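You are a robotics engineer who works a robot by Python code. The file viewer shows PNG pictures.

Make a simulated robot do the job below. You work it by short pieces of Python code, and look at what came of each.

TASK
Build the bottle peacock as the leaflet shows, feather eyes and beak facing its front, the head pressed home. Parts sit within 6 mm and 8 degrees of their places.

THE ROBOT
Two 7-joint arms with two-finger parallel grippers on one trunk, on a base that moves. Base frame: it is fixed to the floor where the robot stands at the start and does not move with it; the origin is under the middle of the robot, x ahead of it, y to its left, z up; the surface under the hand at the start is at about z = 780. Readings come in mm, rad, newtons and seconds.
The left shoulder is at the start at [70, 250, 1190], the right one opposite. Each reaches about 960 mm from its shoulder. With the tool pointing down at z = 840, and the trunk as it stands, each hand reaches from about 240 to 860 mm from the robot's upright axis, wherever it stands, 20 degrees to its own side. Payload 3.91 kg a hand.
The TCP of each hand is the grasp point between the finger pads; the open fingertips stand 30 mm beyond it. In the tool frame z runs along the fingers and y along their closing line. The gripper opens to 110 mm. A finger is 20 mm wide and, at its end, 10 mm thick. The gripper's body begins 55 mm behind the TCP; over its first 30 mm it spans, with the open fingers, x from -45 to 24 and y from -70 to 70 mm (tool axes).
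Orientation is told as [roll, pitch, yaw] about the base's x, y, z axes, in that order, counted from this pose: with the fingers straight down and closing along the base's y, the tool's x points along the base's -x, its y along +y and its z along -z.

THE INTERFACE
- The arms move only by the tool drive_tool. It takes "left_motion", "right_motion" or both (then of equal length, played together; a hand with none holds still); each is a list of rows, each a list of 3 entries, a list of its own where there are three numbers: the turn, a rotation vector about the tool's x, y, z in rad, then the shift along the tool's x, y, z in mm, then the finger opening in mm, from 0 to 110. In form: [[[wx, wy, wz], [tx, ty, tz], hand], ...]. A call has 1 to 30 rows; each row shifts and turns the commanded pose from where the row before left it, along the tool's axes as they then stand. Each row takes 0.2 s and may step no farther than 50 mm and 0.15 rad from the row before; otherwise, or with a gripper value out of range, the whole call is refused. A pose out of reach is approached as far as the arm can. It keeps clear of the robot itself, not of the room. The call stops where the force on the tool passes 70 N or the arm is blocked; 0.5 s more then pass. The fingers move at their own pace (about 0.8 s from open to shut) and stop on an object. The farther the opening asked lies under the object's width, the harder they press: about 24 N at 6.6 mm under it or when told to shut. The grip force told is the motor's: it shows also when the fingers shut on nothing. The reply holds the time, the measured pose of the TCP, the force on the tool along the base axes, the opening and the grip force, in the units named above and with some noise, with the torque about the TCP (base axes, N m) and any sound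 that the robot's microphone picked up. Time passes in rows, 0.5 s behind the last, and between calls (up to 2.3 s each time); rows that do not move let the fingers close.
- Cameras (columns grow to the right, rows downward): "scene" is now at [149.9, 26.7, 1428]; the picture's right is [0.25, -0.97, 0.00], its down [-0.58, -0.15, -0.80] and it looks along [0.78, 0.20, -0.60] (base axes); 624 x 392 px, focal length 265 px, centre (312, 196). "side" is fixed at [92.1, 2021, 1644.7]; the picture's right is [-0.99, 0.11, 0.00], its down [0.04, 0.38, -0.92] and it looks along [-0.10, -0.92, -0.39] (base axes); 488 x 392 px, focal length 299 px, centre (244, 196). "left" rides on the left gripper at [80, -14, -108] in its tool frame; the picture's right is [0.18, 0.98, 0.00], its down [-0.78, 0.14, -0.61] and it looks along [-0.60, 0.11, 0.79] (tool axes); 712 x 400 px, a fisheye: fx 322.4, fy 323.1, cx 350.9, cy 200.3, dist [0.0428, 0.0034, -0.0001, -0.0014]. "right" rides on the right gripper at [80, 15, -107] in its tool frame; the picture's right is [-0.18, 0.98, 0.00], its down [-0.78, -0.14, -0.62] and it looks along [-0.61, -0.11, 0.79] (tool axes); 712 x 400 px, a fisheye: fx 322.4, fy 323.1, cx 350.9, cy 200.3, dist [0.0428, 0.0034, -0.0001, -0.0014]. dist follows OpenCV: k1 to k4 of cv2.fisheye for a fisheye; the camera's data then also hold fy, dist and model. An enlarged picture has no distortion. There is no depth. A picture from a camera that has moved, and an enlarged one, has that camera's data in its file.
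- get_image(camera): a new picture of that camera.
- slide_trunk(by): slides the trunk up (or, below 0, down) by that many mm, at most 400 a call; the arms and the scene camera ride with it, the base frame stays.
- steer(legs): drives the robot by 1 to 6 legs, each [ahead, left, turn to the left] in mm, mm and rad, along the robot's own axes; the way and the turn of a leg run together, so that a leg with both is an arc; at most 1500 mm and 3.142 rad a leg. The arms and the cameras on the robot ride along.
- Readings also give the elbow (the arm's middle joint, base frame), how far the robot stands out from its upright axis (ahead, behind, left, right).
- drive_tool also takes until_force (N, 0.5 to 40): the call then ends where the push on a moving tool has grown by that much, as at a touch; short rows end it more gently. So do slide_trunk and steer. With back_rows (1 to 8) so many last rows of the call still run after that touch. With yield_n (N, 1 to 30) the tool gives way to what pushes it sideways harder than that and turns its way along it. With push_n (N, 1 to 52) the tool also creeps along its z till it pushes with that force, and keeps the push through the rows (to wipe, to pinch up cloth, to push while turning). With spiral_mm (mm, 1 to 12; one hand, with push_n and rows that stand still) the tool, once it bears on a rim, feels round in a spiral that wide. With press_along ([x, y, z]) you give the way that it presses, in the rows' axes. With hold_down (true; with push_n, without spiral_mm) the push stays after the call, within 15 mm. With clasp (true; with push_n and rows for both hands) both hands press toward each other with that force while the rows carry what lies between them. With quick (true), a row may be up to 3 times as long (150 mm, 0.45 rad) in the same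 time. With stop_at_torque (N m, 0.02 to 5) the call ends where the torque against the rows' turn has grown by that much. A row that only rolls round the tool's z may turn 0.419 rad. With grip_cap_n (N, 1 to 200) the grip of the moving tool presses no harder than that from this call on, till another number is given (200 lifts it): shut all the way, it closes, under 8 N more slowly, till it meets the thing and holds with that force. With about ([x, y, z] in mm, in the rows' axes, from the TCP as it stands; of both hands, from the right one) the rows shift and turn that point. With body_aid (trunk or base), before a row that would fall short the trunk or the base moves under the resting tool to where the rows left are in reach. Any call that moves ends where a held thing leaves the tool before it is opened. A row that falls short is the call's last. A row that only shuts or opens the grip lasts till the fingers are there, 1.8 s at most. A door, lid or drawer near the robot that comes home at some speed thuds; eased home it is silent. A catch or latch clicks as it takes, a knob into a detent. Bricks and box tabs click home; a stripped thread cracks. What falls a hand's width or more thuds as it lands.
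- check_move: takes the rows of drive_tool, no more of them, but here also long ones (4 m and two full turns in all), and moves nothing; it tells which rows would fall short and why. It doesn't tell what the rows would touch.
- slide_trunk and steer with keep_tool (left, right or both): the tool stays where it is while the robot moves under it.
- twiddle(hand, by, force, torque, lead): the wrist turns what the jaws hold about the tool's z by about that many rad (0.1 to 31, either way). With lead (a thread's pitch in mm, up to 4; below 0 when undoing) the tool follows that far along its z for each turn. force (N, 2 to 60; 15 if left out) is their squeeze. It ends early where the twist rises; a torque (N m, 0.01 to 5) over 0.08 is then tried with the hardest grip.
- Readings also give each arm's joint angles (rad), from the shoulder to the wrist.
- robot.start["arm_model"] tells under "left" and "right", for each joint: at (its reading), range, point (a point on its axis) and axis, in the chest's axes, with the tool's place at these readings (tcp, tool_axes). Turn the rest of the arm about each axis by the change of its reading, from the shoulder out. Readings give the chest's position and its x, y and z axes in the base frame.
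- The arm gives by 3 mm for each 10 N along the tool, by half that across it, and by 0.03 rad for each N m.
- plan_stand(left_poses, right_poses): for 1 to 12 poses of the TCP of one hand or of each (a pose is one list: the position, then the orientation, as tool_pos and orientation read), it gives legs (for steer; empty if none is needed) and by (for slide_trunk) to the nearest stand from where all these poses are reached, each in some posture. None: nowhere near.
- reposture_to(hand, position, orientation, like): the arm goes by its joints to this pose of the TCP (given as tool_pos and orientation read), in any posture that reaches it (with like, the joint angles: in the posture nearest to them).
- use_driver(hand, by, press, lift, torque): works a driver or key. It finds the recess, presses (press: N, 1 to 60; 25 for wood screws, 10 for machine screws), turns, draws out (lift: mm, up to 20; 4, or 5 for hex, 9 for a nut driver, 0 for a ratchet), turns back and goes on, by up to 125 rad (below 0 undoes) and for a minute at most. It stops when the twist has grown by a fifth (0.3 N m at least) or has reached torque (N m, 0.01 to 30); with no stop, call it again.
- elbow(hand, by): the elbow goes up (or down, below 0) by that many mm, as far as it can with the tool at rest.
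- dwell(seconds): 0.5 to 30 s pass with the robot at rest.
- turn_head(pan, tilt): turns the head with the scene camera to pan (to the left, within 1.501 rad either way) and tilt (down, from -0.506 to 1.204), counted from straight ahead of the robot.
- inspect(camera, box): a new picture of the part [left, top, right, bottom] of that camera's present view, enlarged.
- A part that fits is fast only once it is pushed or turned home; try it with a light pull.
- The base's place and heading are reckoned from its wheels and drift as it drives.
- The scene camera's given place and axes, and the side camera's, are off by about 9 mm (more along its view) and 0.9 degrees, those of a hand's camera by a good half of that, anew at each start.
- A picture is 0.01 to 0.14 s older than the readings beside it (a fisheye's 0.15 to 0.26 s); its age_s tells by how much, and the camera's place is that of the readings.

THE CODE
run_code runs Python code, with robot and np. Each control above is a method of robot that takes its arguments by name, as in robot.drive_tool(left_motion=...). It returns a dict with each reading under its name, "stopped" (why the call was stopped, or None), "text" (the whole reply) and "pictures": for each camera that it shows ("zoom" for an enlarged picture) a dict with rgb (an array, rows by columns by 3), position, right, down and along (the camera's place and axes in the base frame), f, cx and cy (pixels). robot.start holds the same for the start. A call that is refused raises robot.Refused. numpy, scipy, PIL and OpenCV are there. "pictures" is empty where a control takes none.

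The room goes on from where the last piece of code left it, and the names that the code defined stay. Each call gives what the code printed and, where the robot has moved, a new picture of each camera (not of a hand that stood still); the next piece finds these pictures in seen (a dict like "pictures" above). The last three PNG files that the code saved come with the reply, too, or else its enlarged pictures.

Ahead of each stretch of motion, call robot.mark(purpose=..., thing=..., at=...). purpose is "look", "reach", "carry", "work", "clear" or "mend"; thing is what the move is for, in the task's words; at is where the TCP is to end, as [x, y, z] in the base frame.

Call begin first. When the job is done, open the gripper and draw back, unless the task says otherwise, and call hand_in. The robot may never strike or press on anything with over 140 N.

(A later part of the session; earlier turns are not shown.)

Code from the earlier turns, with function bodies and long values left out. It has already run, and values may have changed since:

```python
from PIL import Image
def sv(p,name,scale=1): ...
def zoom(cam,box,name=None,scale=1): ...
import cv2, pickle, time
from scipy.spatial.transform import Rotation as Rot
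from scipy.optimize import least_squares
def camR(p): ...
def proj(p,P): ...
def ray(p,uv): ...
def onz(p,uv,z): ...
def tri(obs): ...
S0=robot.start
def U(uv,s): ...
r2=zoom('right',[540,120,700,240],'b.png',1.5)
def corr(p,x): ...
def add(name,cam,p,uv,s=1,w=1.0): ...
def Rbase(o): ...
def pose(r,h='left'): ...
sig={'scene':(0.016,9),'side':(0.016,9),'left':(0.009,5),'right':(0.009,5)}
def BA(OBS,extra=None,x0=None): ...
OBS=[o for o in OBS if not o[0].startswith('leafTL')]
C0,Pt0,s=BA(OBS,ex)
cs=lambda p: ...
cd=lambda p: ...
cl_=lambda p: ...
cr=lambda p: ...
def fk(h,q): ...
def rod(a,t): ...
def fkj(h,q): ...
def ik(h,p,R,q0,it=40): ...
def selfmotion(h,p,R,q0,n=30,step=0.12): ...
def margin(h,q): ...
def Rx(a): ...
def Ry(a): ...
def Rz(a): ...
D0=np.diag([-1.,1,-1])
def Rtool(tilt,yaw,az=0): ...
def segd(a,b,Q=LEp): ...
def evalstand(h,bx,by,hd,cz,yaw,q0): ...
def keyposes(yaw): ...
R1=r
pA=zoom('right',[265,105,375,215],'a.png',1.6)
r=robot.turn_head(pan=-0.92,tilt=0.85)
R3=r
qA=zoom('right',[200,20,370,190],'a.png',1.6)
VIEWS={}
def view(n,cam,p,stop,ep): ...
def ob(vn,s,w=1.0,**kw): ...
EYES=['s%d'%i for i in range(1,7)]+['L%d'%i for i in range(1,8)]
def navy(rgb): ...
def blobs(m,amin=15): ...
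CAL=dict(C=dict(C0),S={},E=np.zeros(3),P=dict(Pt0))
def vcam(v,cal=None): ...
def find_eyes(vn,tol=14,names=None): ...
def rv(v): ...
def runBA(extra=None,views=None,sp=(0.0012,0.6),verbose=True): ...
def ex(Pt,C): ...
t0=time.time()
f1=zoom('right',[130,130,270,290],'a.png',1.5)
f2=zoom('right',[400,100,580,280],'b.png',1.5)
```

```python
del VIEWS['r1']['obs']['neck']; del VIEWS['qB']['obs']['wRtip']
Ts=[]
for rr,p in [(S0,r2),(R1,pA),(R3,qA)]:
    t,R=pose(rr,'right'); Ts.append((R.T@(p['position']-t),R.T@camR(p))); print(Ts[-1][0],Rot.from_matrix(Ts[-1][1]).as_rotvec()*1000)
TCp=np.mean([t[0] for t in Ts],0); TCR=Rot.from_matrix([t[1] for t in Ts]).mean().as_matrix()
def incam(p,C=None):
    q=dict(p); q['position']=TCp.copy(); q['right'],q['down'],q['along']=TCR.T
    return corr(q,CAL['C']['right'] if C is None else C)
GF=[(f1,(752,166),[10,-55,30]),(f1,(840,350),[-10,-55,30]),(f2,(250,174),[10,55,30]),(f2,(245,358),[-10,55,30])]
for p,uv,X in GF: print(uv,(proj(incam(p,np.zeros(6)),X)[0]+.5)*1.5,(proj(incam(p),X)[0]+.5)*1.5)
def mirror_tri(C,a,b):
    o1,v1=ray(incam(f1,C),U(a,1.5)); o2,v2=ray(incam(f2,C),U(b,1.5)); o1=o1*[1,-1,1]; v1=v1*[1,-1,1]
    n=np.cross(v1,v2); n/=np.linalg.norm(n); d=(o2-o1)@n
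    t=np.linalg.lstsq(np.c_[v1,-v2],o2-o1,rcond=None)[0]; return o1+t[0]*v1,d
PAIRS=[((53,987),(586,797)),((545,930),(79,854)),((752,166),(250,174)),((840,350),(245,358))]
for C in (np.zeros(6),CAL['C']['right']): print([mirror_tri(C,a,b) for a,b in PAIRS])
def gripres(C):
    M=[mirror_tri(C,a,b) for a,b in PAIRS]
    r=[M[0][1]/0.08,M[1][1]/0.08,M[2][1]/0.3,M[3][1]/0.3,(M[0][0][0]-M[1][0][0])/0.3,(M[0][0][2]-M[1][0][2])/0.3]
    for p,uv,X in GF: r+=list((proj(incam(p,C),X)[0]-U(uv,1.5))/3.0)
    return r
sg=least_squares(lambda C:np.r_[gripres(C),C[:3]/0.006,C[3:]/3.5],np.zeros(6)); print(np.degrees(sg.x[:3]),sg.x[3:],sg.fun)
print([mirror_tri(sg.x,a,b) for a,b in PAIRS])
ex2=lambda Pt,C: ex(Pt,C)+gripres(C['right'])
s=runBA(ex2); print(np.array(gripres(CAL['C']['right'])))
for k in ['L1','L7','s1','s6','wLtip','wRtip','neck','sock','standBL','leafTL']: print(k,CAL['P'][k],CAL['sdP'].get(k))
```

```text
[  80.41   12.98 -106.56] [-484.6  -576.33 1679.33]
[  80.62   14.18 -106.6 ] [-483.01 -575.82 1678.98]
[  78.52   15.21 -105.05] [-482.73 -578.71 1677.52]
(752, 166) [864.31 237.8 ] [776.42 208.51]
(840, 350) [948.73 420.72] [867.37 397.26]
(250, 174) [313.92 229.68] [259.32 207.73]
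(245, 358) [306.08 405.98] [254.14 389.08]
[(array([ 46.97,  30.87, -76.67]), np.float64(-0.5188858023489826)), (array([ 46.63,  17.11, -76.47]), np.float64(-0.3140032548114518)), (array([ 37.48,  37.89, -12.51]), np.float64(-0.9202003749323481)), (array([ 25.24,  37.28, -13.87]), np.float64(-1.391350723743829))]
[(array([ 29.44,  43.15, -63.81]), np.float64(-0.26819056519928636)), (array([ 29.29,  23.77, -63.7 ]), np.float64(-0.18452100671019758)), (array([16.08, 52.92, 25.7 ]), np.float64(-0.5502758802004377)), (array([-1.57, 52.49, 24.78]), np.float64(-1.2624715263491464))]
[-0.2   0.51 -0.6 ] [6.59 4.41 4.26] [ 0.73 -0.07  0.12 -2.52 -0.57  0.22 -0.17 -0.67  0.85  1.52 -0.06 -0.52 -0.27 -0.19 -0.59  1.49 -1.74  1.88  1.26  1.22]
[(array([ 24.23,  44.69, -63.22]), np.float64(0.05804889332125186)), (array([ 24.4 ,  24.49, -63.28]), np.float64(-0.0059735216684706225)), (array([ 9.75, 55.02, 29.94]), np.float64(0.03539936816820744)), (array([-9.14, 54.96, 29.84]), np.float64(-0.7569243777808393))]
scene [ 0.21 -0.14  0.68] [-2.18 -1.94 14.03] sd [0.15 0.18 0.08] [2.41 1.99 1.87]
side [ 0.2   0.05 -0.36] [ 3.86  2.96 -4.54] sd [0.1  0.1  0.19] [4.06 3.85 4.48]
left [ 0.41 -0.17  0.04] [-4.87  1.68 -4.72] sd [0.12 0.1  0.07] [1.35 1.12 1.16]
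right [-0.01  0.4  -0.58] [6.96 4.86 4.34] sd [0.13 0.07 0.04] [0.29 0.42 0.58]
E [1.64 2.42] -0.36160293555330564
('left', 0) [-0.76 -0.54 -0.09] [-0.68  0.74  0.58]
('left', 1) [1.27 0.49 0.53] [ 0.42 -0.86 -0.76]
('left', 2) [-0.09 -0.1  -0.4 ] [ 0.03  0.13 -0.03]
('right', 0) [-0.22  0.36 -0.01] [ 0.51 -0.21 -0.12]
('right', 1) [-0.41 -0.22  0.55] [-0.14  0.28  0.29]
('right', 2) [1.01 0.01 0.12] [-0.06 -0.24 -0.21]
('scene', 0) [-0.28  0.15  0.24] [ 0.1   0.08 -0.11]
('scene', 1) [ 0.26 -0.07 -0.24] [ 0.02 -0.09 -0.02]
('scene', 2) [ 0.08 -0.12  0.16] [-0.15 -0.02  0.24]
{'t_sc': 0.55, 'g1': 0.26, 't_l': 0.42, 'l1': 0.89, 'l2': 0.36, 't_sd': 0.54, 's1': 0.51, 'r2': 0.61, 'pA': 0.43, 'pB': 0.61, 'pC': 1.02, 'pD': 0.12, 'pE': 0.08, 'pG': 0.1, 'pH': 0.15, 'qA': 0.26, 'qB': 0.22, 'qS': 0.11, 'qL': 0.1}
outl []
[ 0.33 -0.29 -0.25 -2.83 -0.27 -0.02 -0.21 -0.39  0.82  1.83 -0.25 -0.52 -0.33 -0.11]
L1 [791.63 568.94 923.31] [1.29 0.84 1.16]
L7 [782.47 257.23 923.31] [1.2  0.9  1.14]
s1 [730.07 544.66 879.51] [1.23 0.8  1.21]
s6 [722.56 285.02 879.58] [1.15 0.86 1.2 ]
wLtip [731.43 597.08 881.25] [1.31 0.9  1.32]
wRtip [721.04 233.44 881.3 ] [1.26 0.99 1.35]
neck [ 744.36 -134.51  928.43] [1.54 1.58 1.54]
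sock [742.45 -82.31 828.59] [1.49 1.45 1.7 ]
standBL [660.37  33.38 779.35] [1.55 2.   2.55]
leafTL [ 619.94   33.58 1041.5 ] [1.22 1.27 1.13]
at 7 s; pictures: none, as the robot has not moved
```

```python
from scipy.interpolate import CubicSpline, PchipInterpolator
from scipy.spatial.transform import RotationSpline, Slerp
TCp=np.array([80,14.7,-106.7]); PAIRLOG=[(t[0],t[1]) for t in Ts]
s=runBA(ex2,verbose=False); print(np.degrees(CAL['C']['right'][:3]),CAL['C']['right'][3:],CAL['P']['wLtip'])
def toolfromcam(p):
    R=camR(p)@TCR.T; return np.array(p['position'])-R@TCp,R
ST=dict(cmd=toolfromcam(qA),w=110.,last=R3,n=2); LOG=[]
def rotv(R): return Rot.from_matrix(R).as_rotvec()
def rows_from(poses,start=None):
    p,R=start or ST['cmd']; rows=[]
    for p2,R2,w in poses:
        rows.append([[float(a) for a in rotv(R.T@R2)],[float(a) for a in R.T@(p2-p)],float(w)]); p,R=p2,R2
    return rows
def path(way,v=42,wv=0.135,rad=40,start=None,ease=True,w0=None):
    # way: list of (pos,R,width); corners rounded; returns row poses
    p0,R0=start or ST['cmd']; pts=[(p0,R0,ST['w'] if w0 is None else w0)]+[(np.array(p,float),R,w) for p,R,w in way]
    Rm=pts[0][1]; X=[];Q=[]
    for (a,Ra,wa),(b,Rb,wb) in zip(pts[:-1],pts[1:]):
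        d=rotv(Ra.T@Rb); c=max(np.linalg.norm(b-a)/v,np.linalg.norm(d)/wv,1e-3); n=max(2,int(np.ceil(c*20)))
        for t in np.arange(n)/n:
            X.append(np.r_[a+t*(b-a),wa+t*(wb-wa)]); Q.append(Rot.from_matrix(Ra@rv(d*t)).as_quat())
    X.append(np.r_[pts[-1][0],pts[-1][2]]); Q.append(Rot.from_matrix(pts[-1][1]).as_quat())
    X=np.array(X);Q=np.array(Q)
    for i in range(1,len(Q)):
        if Q[i]@Q[i-1]<0: Q[i]*=-1
    Y=np.c_[X,Q]; k=int(rad/v*20); N=len(Y)
    if k>0 and len(pts)>2:
        Y=np.array([Y[i-min(k,i,N-1-i):i+min(k,i,N-1-i)+1].mean(0) for i in range(N)])
    Y[:,4:]/=np.linalg.norm(Y[:,4:],axis=1)[:,None]
    c=np.r_[0,np.cumsum(np.maximum(np.linalg.norm(np.diff(Y[:,:3],axis=0),axis=1)/v,2*np.linalg.norm(np.diff(Y[:,4:],axis=0),axis=1)/wv)+1e-9)]
    L=c[-1]
    if ease:
        n=int(np.ceil(L+1.0)); sp=np.ones(n); sp[0]=sp[-1]=0.5
    else: n=max(1,int(np.ceil(L-1e-6))); sp=np.ones(n)
    u=np.cumsum(sp)/sp.sum()*L; out=[]
    for t in u:
        y=np.array([np.interp(t,c,Y[:,j]) for j in range(8)]); out.append((y[:3],Rot.from_quat(y[4:]).as_matrix(),float(np.clip(y[3],0,110))))
    return out
def tiltyaw(R):
    return np.degrees(Rot.from_matrix(R@D0).as_euler('xyz'))
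def after(r):
    ST['last']=r; ST['n']+=1
    p=robot.get_image(camera='right')['pictures']['right']; ST['pic']=p; ST['meas']=toolfromcam(p)
    t,R=pose(r,'right'); PAIRLOG.append((R.T@(p['position']-t),R.T@camR(p)))
    q=np.array(r['right_joint angles']); Rc=np.array(r['chest axes']).T; w=fkj('right',q)[2]@Rc.T+r['chest position']
    print('t',r['time'],'stop:',r['stopped'],'| pos',ST['meas'][0],'err',ST['meas'][0]-ST['cmd'][0],'rot err mrad',rotv(ST['meas'][1]@ST['cmd'][1].T)*1000)
    print('   F',r['right_ft_force'],'T',r['right_torque'],'w',r['right_width'],r['right_grip_force'],'q',q,'elb',r['right_elbow'],'chest z',r['chest position'][2],'leaflet clr %.0f'%min(segd(w[3],w[5]),segd(w[1],w[3])))
    extra=[l for l in r['text'].split('\n') if not l.startswith(('time','left_','right_','trunk','robot x','stands','chest','head'))]
    if extra: print('  ',extra)
    LOG.append((ST['n'],ST['cmd'],ST['meas'],r))
def run(poses,**kw):
    assert len(poses)<=30,len(poses)
    rows=rows_from(poses); r=robot.drive_tool(right_motion=rows,**kw)
    ST['cmd']=(poses[-1][0],poses[-1][1]); ST['w']=poses[-1][2]; after(r)
    if r['stopped']: ST['cmd']=ST['meas']
    return r
def chk(poses): return robot.check_move(right_motion=rows_from(poses))['text']
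def mark(pu,th,at): robot.mark(purpose=pu,thing=th,at=[round(float(a),1) for a in at])
LE=np.array([[620,34,1042],[628,-385,1042.]]); LEp=LE[0]+np.linspace(0,1,43)[:,None]*(LE[1]-LE[0])
azT=-1.8
Rg=Rtool(13,-90,azT); pg=np.array([731.5,597,881.])+Rg@[0,0,-4]; ppre=pg+Rg@[0,0,-60]
full=path([(ppre+Rg@[0,0,-40],Rg,26),(ppre,Rg,26)])
print(len(full),chk(full)); print([ (p[0].round(),tiltyaw(p[1]).round()) for p in full[::2]])
```

```text
[-0.    0.39 -0.58] [6.45 4.7  4.94] [731.84 596.72 880.53]
20 every row is in reach
[(array([ 559.,  583., 1217.]), array([-1., -0., 39.])), (array([ 578.,  587., 1191.]), array([-2., -1., 25.])), (array([ 598.,  592., 1164.]), array([-3., -3., 10.])), (array([ 617.,  596., 1138.]), array([-4., -4., -4.])), (array([ 636.,  600., 1112.]), array([ -4.,  -6., -19.])), (array([ 656.,  604., 1086.]), array([ -4.,  -8., -33.])), (array([ 675.,  608., 1059.]), array([ -4.,  -9., -48.])), (array([ 695.,  612., 1033.]), array([ -3., -11., -63.])), (array([ 714.,  616., 1007.]), array([ -2., -12., -78.])), (array([732., 616., 963.]), array([  0., -13., -92.]))]
at 7 s; pictures: scene, side
```

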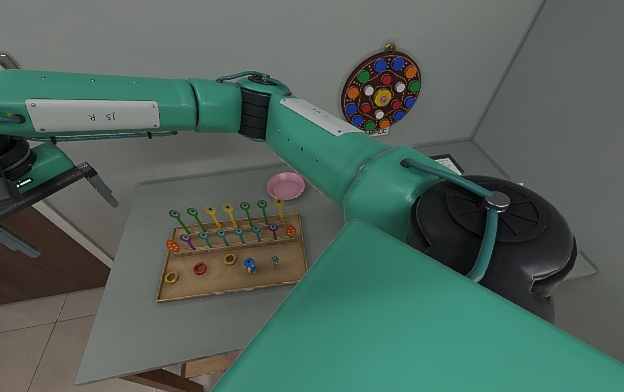

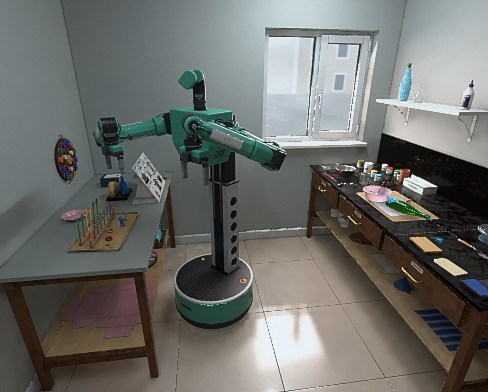

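```python
mark('reach','wing',pg)
mid=full[10]
r=run(path([(mid[0],mid[1],62)]))
def zbox(pts,m=6,cam='right'):
    q=corr(ST['pic'] if cam=='right' else robot.get_image(camera=cam)['pictures'][cam],CAL['C'][cam]); uv=proj(q,pts)
    a=uv.min(0)-m;b=uv.max(0)+m; c=(a+b)/2; h=(b-a).max()/2
    W,H=(712,400) if cam in('right','left') else ((624,392) if cam=='scene' else (488,392))
    return [int(max(0,c[0]-h)),int(max(0,c[1]-h)),int(min(W,c[0]+h)),int(min(H,c[1]+h))]
def snap(name,pts,m=6,file=None,scale=1.5,cam='right'):
    z=zoom(cam,zbox(pts,m,cam),file,scale); view(name,cam,z,ST['n'],1); return z
PP=CAL['P']
snap('m1',[PP['wLtip'],PP['L1'],PP['L3'],PP['s3'],PP['ringA'],PP['ringB']],14,'a.png'); print(find_eyes('m1'))
snap('m2',[PP['wRtip'],PP['L7'],PP['L4'],PP['s4'],PP['hole'],PP['crest']],14,'b.png'); print(find_eyes('m2'))
o,v=ray(incam(f2),U((722,655),1.5)); print([o+v*(x-o[0])/v[0] for x in (22,24)])
```

```text
t 9.6 stop: None | pos [ 651.92  603.58 1086.39] err [-3.96 -0.49  0.67] rot err mrad [ 1.15  2.46 -2.13]
   F [-0.2, -0.5, -0.3] T [-0.02, 0.0, 0.02] w 62.0 0.0 q [ 1.38  0.34 -1.45  1.34 -1.81  1.73 -0.82] elb [681.2, 253.4, 1277.8] chest z 1346.3 leaflet clr 311
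   ["right joints allow a turn about the tool's z of: [3.84, -2.094]"]
{'s1': (array([355.5, 414.9]), 170), 's2': (array([262.5, 483.5]), 127), 's3': (array([182. , 542.6]), 103), 'L2': (array([398.7, 607.5]), 222), 'L3': (array([306.4, 660. ]), 178), 'L4': (array([226.4, 704.4]), 128)}
{'s2': (array([681.6, 109.5]), 285), 's3': (array([557.7, 200.7]), 234), 'L4': (array([625. , 452.2]), 336), 'L5': (array([516.1, 514. ]), 283)}
[array([ 22.  ,  54.82, -54.15]), array([ 24.  ,  53.43, -56.2 ])]
at 10 s; pictures: scene, right, side, a.png, b.png
```

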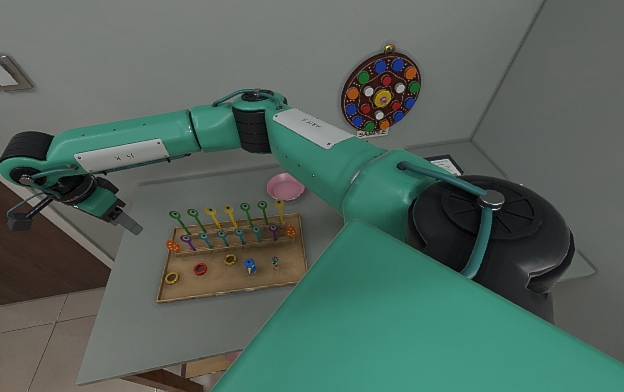

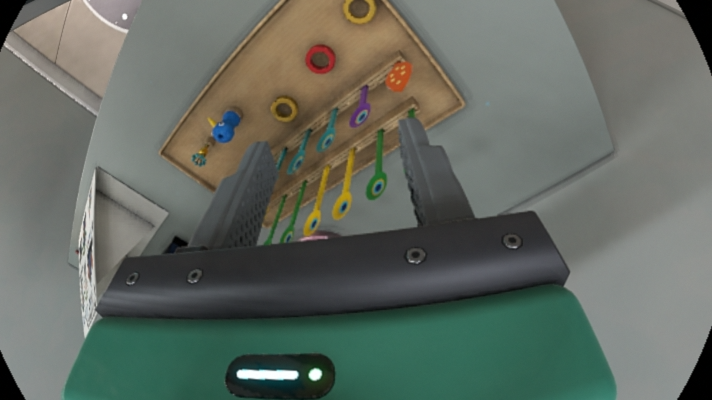

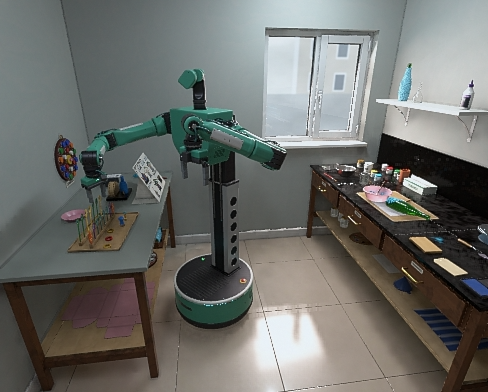

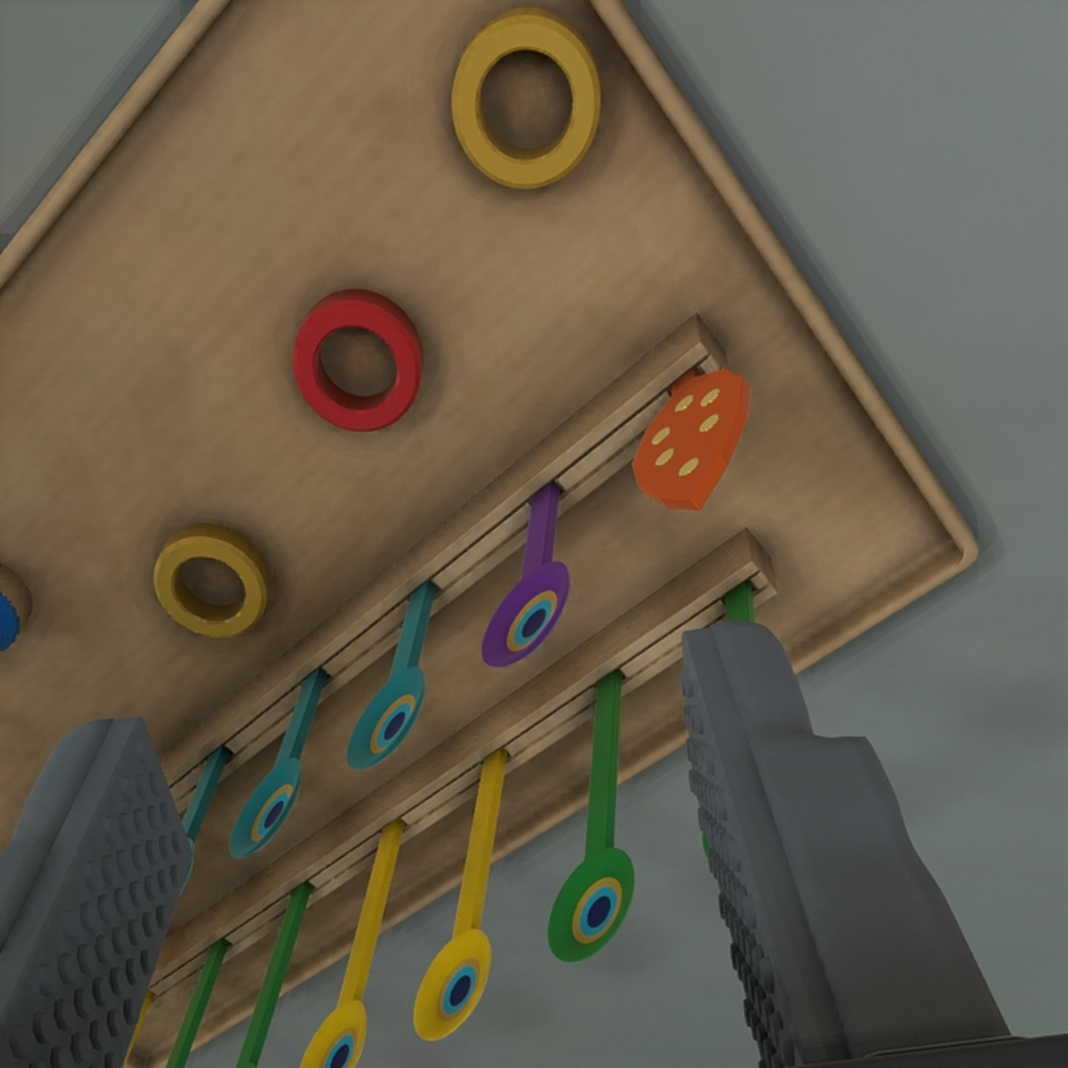

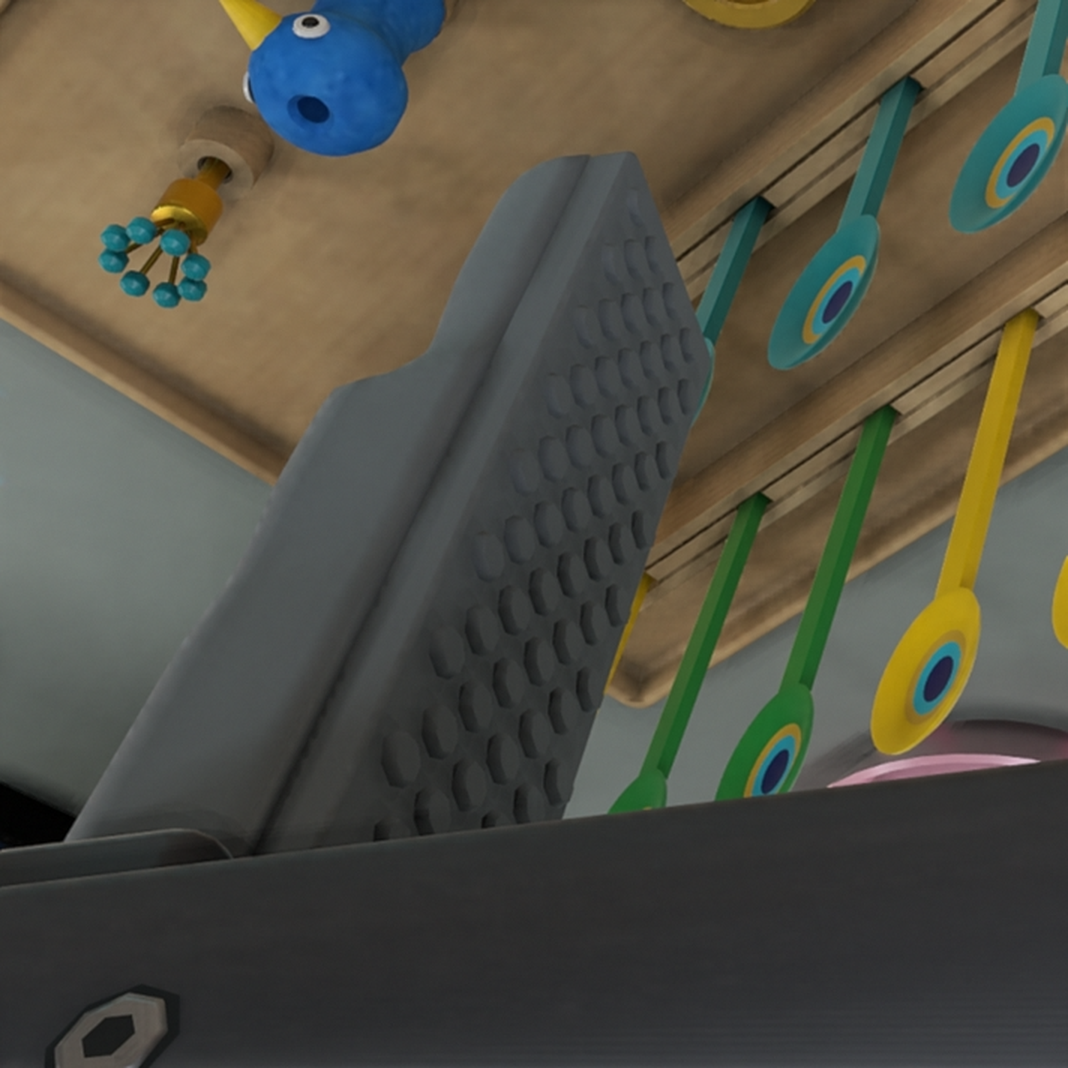

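```python
del VIEWS['m1']['obs']['L4']
ob('m1',1.5,0.7,ringA=(526,104),ringB=(356,367),ringC=(210,586)); ob('m2',1.5,0.7,hole=(309,107))
def yellowdots(p):
    rgb=p['rgb'].astype(int); r,g,b=rgb[...,0],rgb[...,1],rgb[...,2]
    org=((r>100)&(g<0.48*r)&(g>0.18*r)&(b<0.3*r)).astype(np.uint8); org=cv2.morphologyEx(org,cv2.MORPH_OPEN,np.ones((2,2)))
    cs_,_=cv2.findContours(org,cv2.RETR_EXTERNAL,cv2.CHAIN_APPROX_NONE); m=np.zeros_like(org)
    for c in cs_:
        if cv2.contourArea(c)>300: cv2.fillPoly(m,[cv2.convexHull(c)],1)
    m=cv2.erode(m,np.ones((5,5)))
    return [b_[0] for b_ in blobs(((m>0)&(g>0.62*r)&(r>120)).astype(np.uint8),5)]
def onplane(p,uv,P0,n):
    o,v=ray(p,uv); return o+v*((P0-o)@n)/(v@n)
nT=Rz(azT)@[1,0,0]
for vn in ['qA','m1','t_l','qS','pD']:
    q=vcam(VIEWS[vn]); D=np.array([onplane(q,uv,CAL['P']['wLtip']-2*nT,nT) for uv in yellowdots(VIEWS[vn]['p'])]); D=D[D[:,1]>560]; print(vn,D[np.argsort(D[:,2])][:,1:].round(1).tolist())
s=runBA(ex2); print({k:CAL['P'][k] for k in ['L1','L7','s1','s6','wLtip','wRtip','neck']})
```

```text
qA [[596.0, 825.7], [604.0, 834.1], [588.1, 834.2], [603.1, 848.0], [589.2, 848.1], [596.3, 863.1]]
m1 [[595.4, 819.4], [603.1, 827.6], [587.0, 827.7], [587.6, 841.3], [601.8, 841.6], [594.4, 856.4]]
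t_l [[595.7, 825.0], [587.7, 833.3], [603.8, 833.5], [603.0, 847.5], [588.9, 847.6], [596.3, 863.0]]
qS [[595.3, 824.9], [587.5, 833.2], [603.5, 833.4], [588.9, 847.6], [602.8, 847.6], [596.3, 862.9]]
pD [[595.1, 826.2], [587.6, 834.4], [603.3, 834.4], [602.8, 848.4], [588.7, 848.4], [596.0, 863.8]]
scene [ 0.22 -0.09  0.71] [-2.2  -1.19 14.79] sd [0.14 0.18 0.08] [2.4  1.98 1.86]
side [ 0.17  0.02 -0.25] [ 4.44  3.64 -2.73] sd [0.1  0.1  0.19] [4.09 3.79 4.12]
left [ 0.34 -0.23  0.06] [-5.41  0.72 -3.92] sd [0.11 0.1  0.07] [1.28 1.12 1.11]
right [-0.12  0.39 -0.58] [6.6  4.37 4.68] sd [0.11 0.07 0.04] [0.3  0.38 0.58]
E [0.03 2.9 ] -0.45079153543371475
('left', 0) [-1.02 -0.47 -0.36] [-0.76  0.94  0.6 ]
('left', 1) [1.19 0.56 0.21] [ 0.39 -0.86 -0.67]
('left', 2) [ 0.13 -0.27  0.2 ] [ 0.11 -0.02 -0.09]
('right', 0) [-0.1   0.26  0.07] [ 0.48 -0.32 -0.07]
('right', 1) [ 0.09 -0.47  0.8 ] [-0.07 -0.03  0.29]
('right', 2) [ 2.12 -0.36  1.68] [ 0.09 -1.02 -0.59]
('right', 3) [-1.44  1.41 -3.36] [0.99 0.8  0.04]
('scene', 0) [0.06 0.24 0.04] [ 0.13 -0.   -0.1 ]
('scene', 1) [ 0.45  0.01 -0.44] [ 0.04 -0.14  0.03]
('scene', 2) [-0.45 -0.28  0.57] [-0.2   0.13  0.19]
{'t_sc': 0.55, 'g1': 0.27, 't_l': 0.36, 'l1': 0.9, 'l2': 0.36, 't_sd': 0.57, 's1': 0.51, 'r2': 0.64, 'pA': 0.43, 'pB': 0.61, 'pC': 1.02, 'pD': 0.12, 'pE': 0.09, 'pG': 0.11, 'pH': 0.17, 'qA': 0.25, 'qB': 0.3, 'qS': 0.11, 'qL': 0.14, 'm1': 0.52, 'm2': 0.33}
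outl []
{'L1': array([790.67, 568.04, 923.21]), 'L7': array([780.98, 256.87, 923.14]), 's1': array([729.22, 543.95, 879.37]), 's6': array([721.23, 284.71, 879.38]), 'wLtip': array([730.72, 596.33, 881.06]), 'wRtip': array([719.59, 233.15, 881.13]), 'neck': array([ 742.08, -134.5 ,  928.36])}
at 10 s; pictures: none, as the robot has not moved
```

```python
DOT=np.array([[0,825],[8,833.3],[-8,833.3],[7,847.6],[-7,847.6],[0,863]])
def find_dots(vn,wn,tol=4):
    v=VIEWS[vn]; q=vcam(v); T=CAL['P'][wn+'tip']; ds=yellowdots(v['p'])
    if not ds: return 0
    D=np.array([onplane(q,uv,T-2*nT,nT) for uv in ds]); k=np.abs(D[:,1]-T[1])<20
    if k.sum()!=6: return -int(k.sum())
    ds=np.array(ds)[k]; D=D[k][:,1:]; D=D-D.mean(0)+DOT.mean(0)
    for i,d in enumerate(DOT):
        j=np.argmin(np.linalg.norm(D-d,axis=1)); v['obs'][wn+'d%d'%i]=(ds[j],1.2)
    return 6
for vn in ['qA','qB','m1','t_l','qS','pD','t_sc','pE','pG','r2','pH','qL']: print(vn,find_dots(vn,'wL'),find_dots(vn,'wR'))
SP=(0.0025,1.0)
s=runBA(ex2,sp=SP); print({k:CAL['P'][k] for k in CAL['P'] if k[0]=='w'})
ST['cmd']=ST['meas']
pg=np.array([730.7,596.2,881.])+Rg@[0,0,-4]; ppre=pg+Rg@[0,0,-50]
r=run(path([(ppre+Rg@[0,0,-40],Rg,26),(ppre,Rg,24)]))
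PP=CAL['P']
snap('m3',[PP['wLtip'],PP['wLd0'],PP['L1'],PP['s2'],PP['ringB']],14,'a.png')
```

```text
qA 6 0
qB 0 6
m1 6 0
t_l 6 6
qS 6 6
pD 6 6
t_sc 6 6
pE 6 6
pG 0 6
r2 0 6
pH -4 0
qL 6 0
scene [ 0.28 -0.15  0.69] [-1.22 -0.33 15.49] sd [0.17 0.16 0.11] [1.98 2.01 1.69]
side [ 0.15  0.04 -0.24] [ 3.48  3.06 -2.66] sd [0.1  0.11 0.2 ] [4.2 3.7 4.4]
left [ 0.33 -0.23  0.08] [-5.39  1.03 -3.71] sd [0.14 0.12 0.11] [1.44 1.33 1.29]
right [-0.13  0.37 -0.58] [6.55 4.36 4.88] sd [0.14 0.09 0.05] [0.34 0.43 0.57]
E [-0.1   2.57] -0.3849734584437048
('left', 0) [-0.49 -1.13 -0.18] [-0.69  1.2   0.97]
('left', 1) [1.   1.06 0.27] [-0.06 -1.03 -1.18]
('left', 2) [ 0.65 -0.78  0.22] [ 0.26  0.   -0.22]
('right', 0) [-0.37  0.46  0.76] [ 0.86 -0.44 -0.  ]
('right', 1) [ 0.01 -0.31  1.35] [-0.06 -0.05  0.08]
('right', 2) [ 3.15 -0.59  1.28] [ 0.05 -0.94 -0.57]
('right', 3) [-1.78  1.13 -4.89] [0.93 0.77 0.18]
('scene', 0) [0.3  0.15 0.07] [ 0.13 -0.06 -0.06]
('scene', 1) [ 0.49 -0.09 -0.25] [ 0.08 -0.12  0.09]
('scene', 2) [-0.45 -0.24  0.91] [-0.25  0.17  0.29]
{'t_sc': 0.45, 'g1': 0.31, 't_l': 0.28, 'l1': 0.88, 'l2': 0.35, 't_sd': 0.56, 's1': 0.51, 'r2': 0.51, 'pA': 0.42, 'pB': 0.61, 'pC': 1.03, 'pD': 0.12, 'pE': 0.09, 'pG': 0.11, 'pH': 0.18, 'qA': 0.2, 'qB': 0.24, 'qS': 0.08, 'qL': 0.11, 'm1': 0.37, 'm2': 0.24}
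outl []
{'wLtip': array([730.48, 595.82, 881.27]), 'wRtip': array([719.64, 232.87, 881.24]), 'wLd0': array([730.15, 595.38, 823.29]), 'wLd1': array([729.97, 603.34, 832.46]), 'wLd2': array([729.57, 587.4 , 832.33]), 'wLd3': array([729.43, 602.34, 847.44]), 'wLd4': array([728.99, 588.38, 847.38]), 'wLd5': array([728.71, 595.47, 863.43]), 'wRd0': array([718.9 , 232.4 , 823.66]), 'wRd1': array([718.82, 240.39, 832.68]), 'wRd2': array([718.42, 224.51, 832.53]), 'wRd3': array([718.32, 239.38, 847.55]), 'wRd4': array([717.88, 225.41, 847.65]), 'wRd5': array([717.68, 232.47, 863.42])}
t 12.9 stop: None | pos [731.98 606.55 935.35] err [ 0.9  -1.79  1.73] rot err mrad [-3.94  0.94 -1.41]
   F [-0.4, -0.2, 0.3] T [0.01, 0.0, -0.02] w 23.8 0.1 q [ 1.22  0.19 -1.47  0.78 -1.89  1.57 -0.18] elb [636.5, 298.3, 1211.9] chest z 1346.3 leaflet clr 300
   ["right joints allow a turn about the tool's z of: [3.316, -2.793]"]
at 13 s; pictures: scene, right, side, a.png
```

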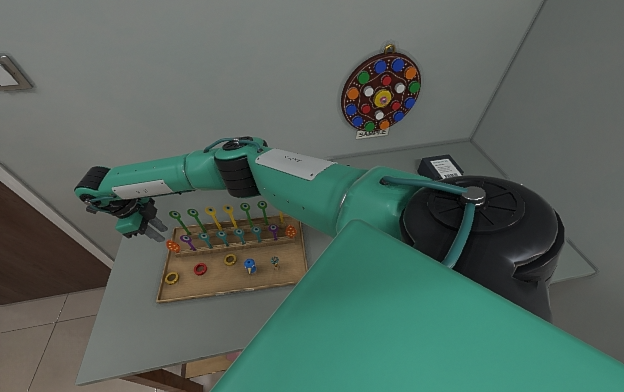

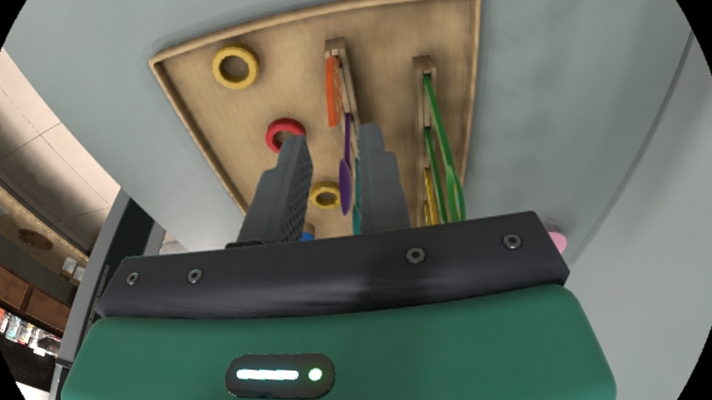

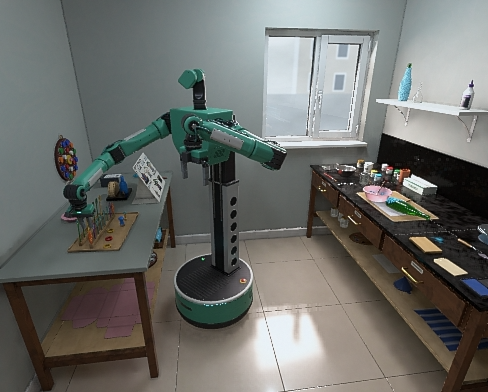

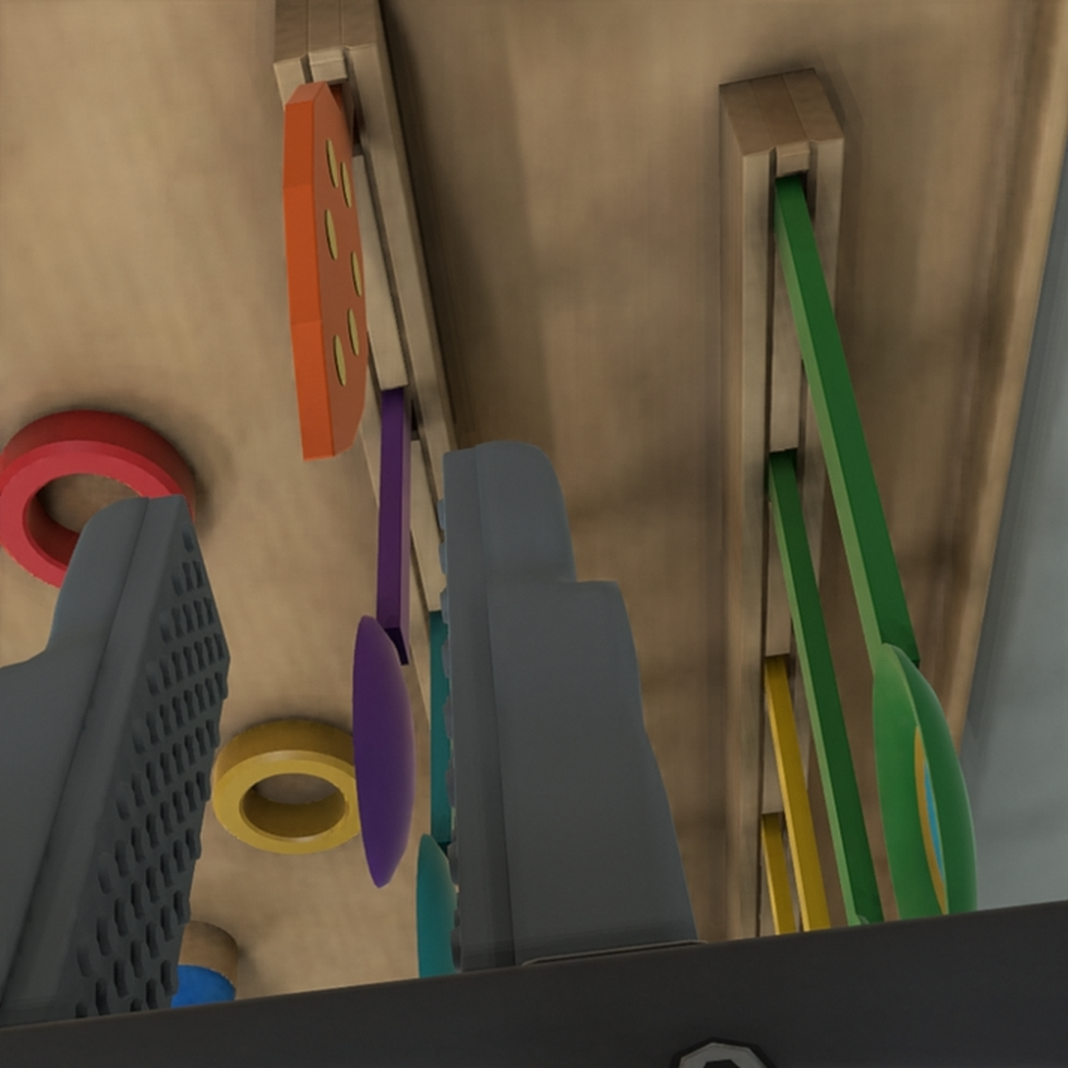

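```python
def overlay(vn,pts=None,lines=None,file='a.png',scale=1.5,q=None,crop=None):
    v=VIEWS[vn] if isinstance(vn,str) else None
    p=v['p'] if v else vn; q=q or vcam(v)
    im=cv2.resize(p['rgb'],None,fx=scale,fy=scale,interpolation=cv2.INTER_CUBIC)
    f=lambda X:((proj(q,X)+.5)*scale-.5)
    for L in lines or []:
        col=(0,255,255)
        if isinstance(L,tuple): L,col=L
        cv2.polylines(im,[np.round(f(L)*16).astype(np.int32)],False,col,1,cv2.LINE_AA,4)
    for k,X in (pts or {}).items():
        u=f(X)[0]
        if np.abs(u).max()>5000: continue
        cv2.circle(im,tuple(np.round(u*16).astype(int).tolist()),40,(255,255,255),1,cv2.LINE_AA,4); cv2.putText(im,k,(int(u[0])+5,int(u[1])-5),0,0.45,(255,255,0),1,cv2.LINE_AA)
    if crop: im=im[crop[1]:crop[3],crop[0]:crop[2]]
    Image.fromarray(im).save(file)
q=vcam(VIEWS['m3']); PP=CAL['P']
for n,uv,z in [('tipF',(303,459),881.2),('tipB',(333,456),881.2),('ringC',(291,800),795),('s1top',(382,886),900),('rackFL',(275,64),808),('rackFR',(380,43),808),('rack2FL',(741,154),808),('rack2FR',(845,138),808)]: print(n,onz(q,U(uv,1.5),z))
print({k:(proj(q,PP[k])[0]+.5)*1.5 for k in ['wLtip','ringC','ringB','wLd5','wLd0']},PP['ringC'],PP['ringB'])
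m4=snap('m4',[PP['ringA'],PP['FL'],PP['wLtip'],PP['ringB']],10)
overlay('m4',{k:PP[k] for k in PP},file='a.png')
```

```text
tipF [727.22 593.93 881.2 ]
tipB [730.63 593.59 881.2 ]
ringC [683.05 433.53 795.  ]
s1top [723.74 536.69 900.  ]
rackFL [725.55 604.72 808.  ]
rackFR [740.33 604.44 808.  ]
rack2FL [788.71 577.67 808.  ]
rack2FR [803.71 576.87 808.  ]
{'wLtip': array([327.53, 441.48]), 'ringC': array([296.24, 797.96]), 'ringB': array([ 96.63, 510.46]), 'wLd5': array([313.27, 353.23]), 'wLd0': array([324.16, 177.84])} [684.09 433.16 794.14] [668.57 524.12 793.13]
at 13 s; pictures: a.png
```

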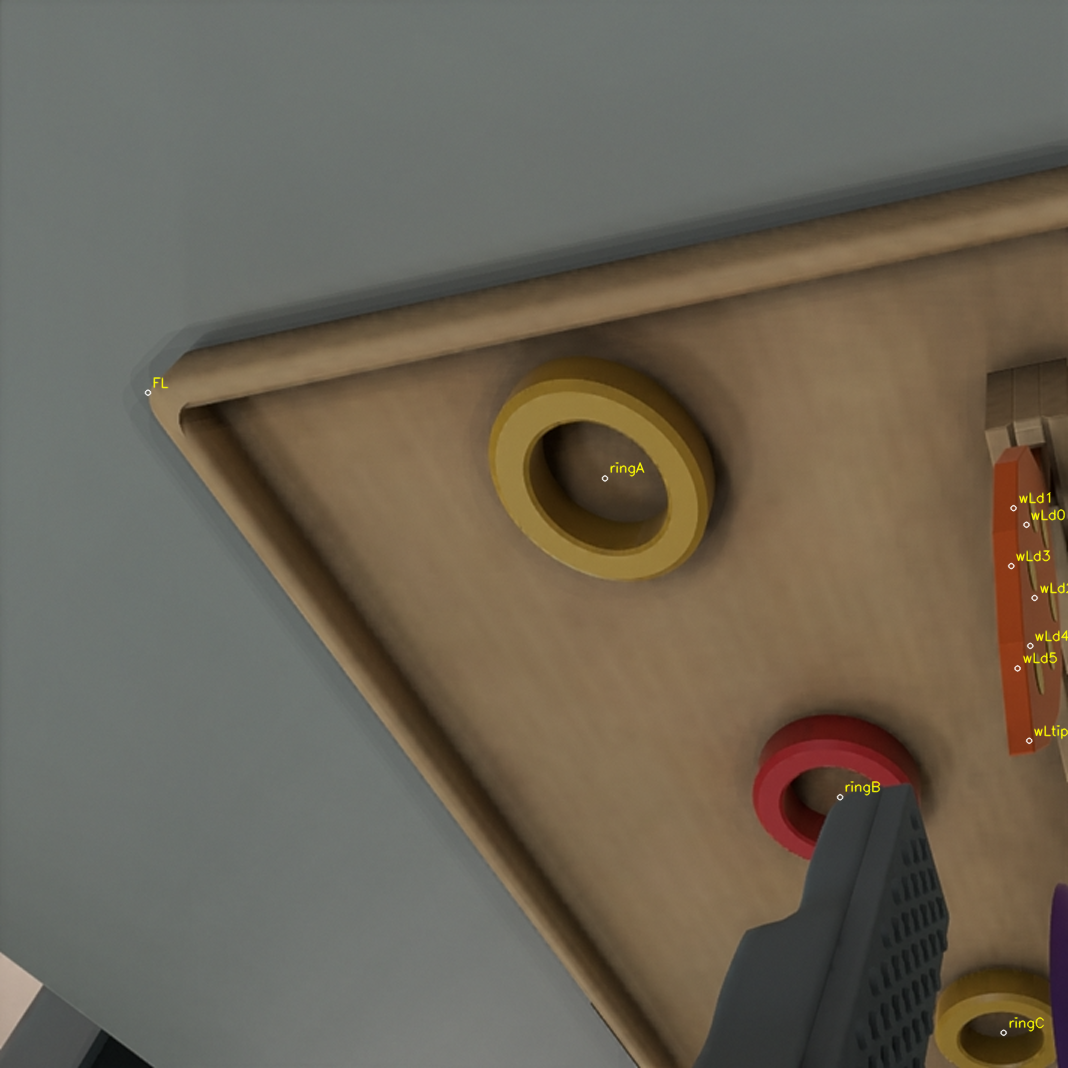

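```python
for uv in [(185,495),(444,455)]: print(onz(incam(VIEWS['m3']['p']),U(uv,1.5),30))
ST['cmd']=ST['meas']
Rg=Rtool(13,-90,azT)
pg=np.array([732.3,594.6,858.])+Rg@[0,0,-16]
poses=path([(pg,Rg,16)],v=18)
poses+=[(pg,Rg,0)]
r=run(poses); G_wL=ST['meas']
snap('m5',[PP['wLtip'],PP['wLd0']+[0,0,-35],PP['wLd1']+[0,15,0]],14,'a.png')
sc5=snap('sc5',[PP['wLtip']+[0,0,60],PP['wLd0']+[0,0,-35],PP['L1'],PP['s2']],8,'b.png',2,'scene')
```

```text
[  9.73 -12.5   30.  ]
[ 9.67 12.89 30.  ]
t 14.9 stop: None | pos [735.23 599.1  871.13] err [ 2.81  0.9  -2.46] rot err mrad [5.6  3.72 2.41]
   F [-0.6, 0.2, 1.0] T [-0.02, 0.08, 0.0] w 2.9 24.2 q [ 1.15  0.13 -1.49  0.63 -1.91  1.46 -0.26] elb [612.9, 309.1, 1182.6] chest z 1346.2 leaflet clr 297
   ["right joints allow a turn about the tool's z of: [3.316, -2.618]"]
at 15 s; pictures: scene, right, side, a.png, b.png
```

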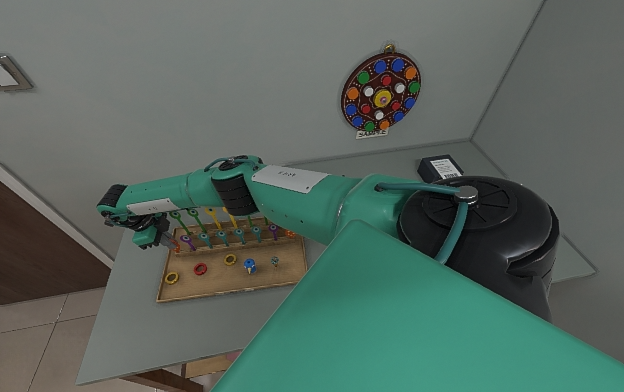

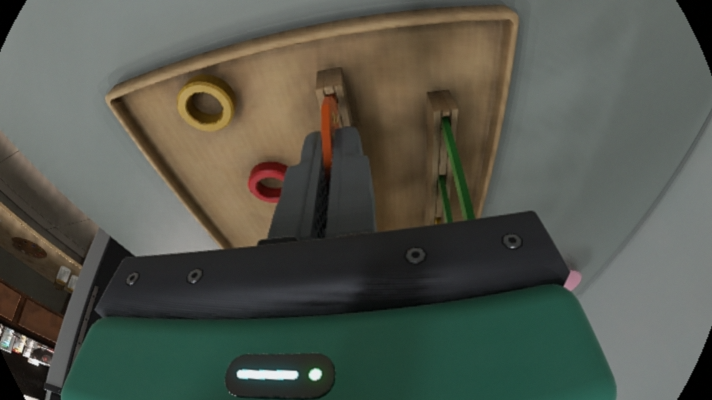

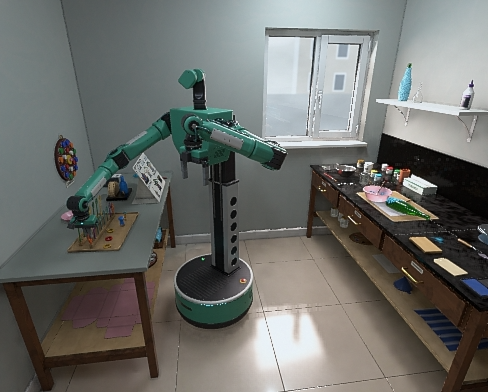

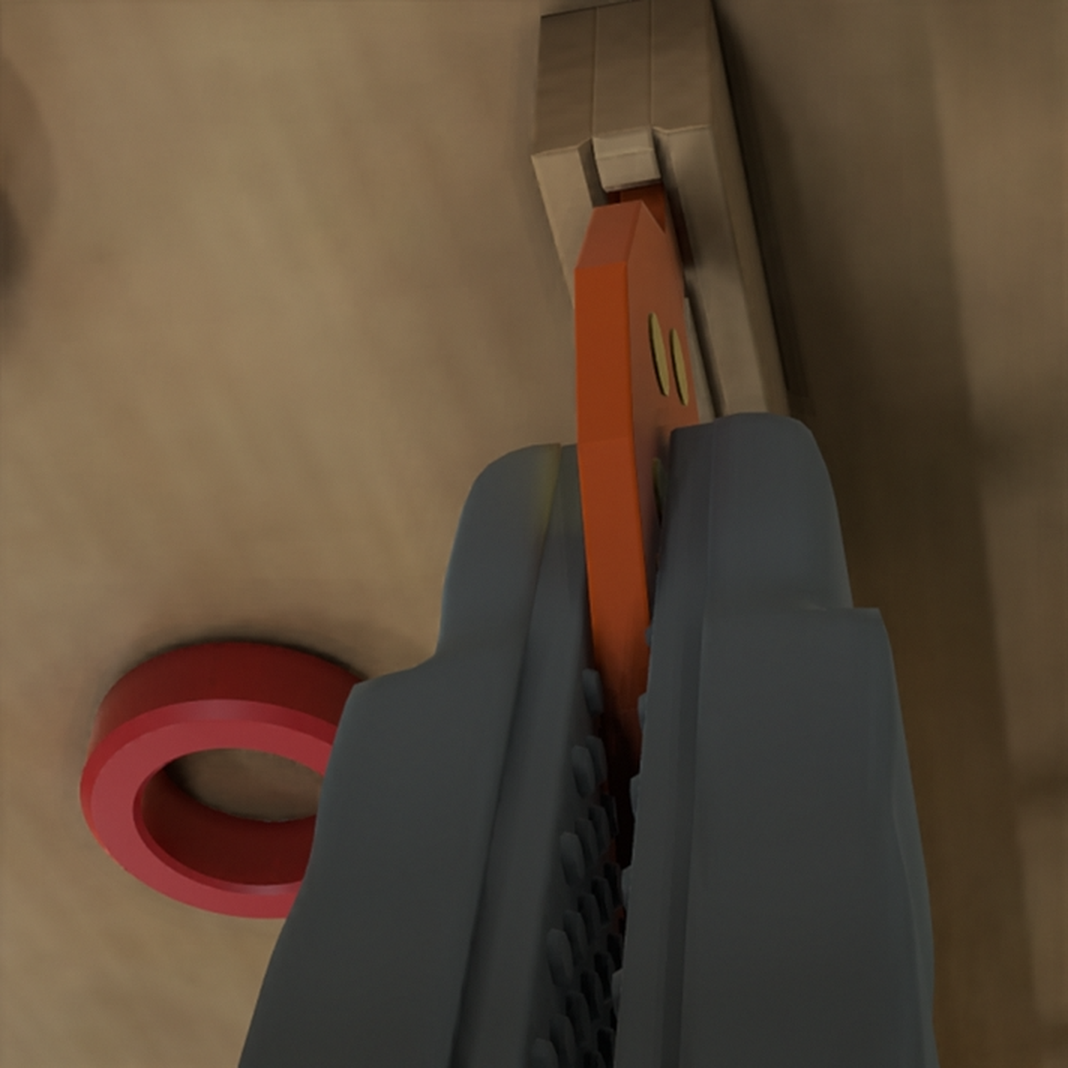

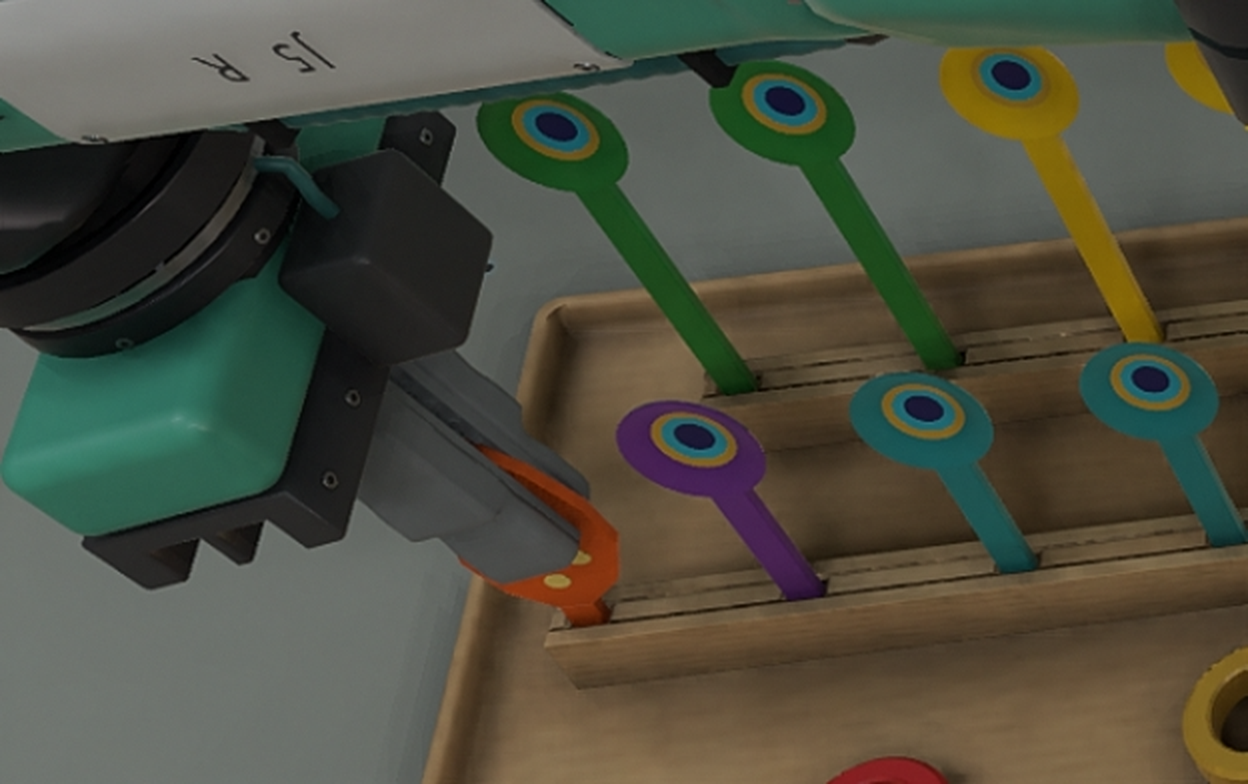

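```python
q=vcam(VIEWS['m5'])
for n,uv,z in [('rackFL',(531,156),808),('rackFR',(709,125),808)]: print(n,onz(q,U(uv,1.5),z))
ST['cmd']=ST['meas']
mark('carry','wing',[742,-215,870])
p0,R0=ST['cmd']; poses=path([(p0+[-0.8,0,55],R0,0)],v=20); poses+=[poses[-1]]
r=run(poses)
t,R=ST['meas']
snap('m6',[t+R@[0,0,20],t+R@[20,0,95],t+R@[25,0,30]],14,'a.png')
sc6=snap('sc6',[PP['wLtip']+[0,0,80],PP['wLd0']+[0,0,-35],PP['L1'],PP['s2']],8,'b.png',2,'scene')
sd6=snap('sd6',[PP['wLtip']+[0,0,140],PP['wLd0']+[0,0,-35],PP['L1'],PP['s2']],8,'c.png',2,'side')
```

```text
rackFL [727.28 606.2  808.  ]
rackFR [741.47 605.86 808.  ]
t 16.1 stop: None | pos [731.61 597.97 929.19] err [-2.81 -1.13  3.06] rot err mrad [ 0.82 -3.43 -0.1 ]
   F [-0.6, -0.2, -0.3] T [-0.02, 0.0, -0.02] w 2.9 24.1 q [ 1.21  0.22 -1.48  0.82 -1.89  1.56 -0.16] elb [643.2, 288.0, 1208.8] chest z 1346.2 leaflet clr 292
   ["right joints allow a turn about the tool's z of: [3.316, -2.793]"]
at 16 s; pictures: scene, right, side, a.png, b.png, c.png
```

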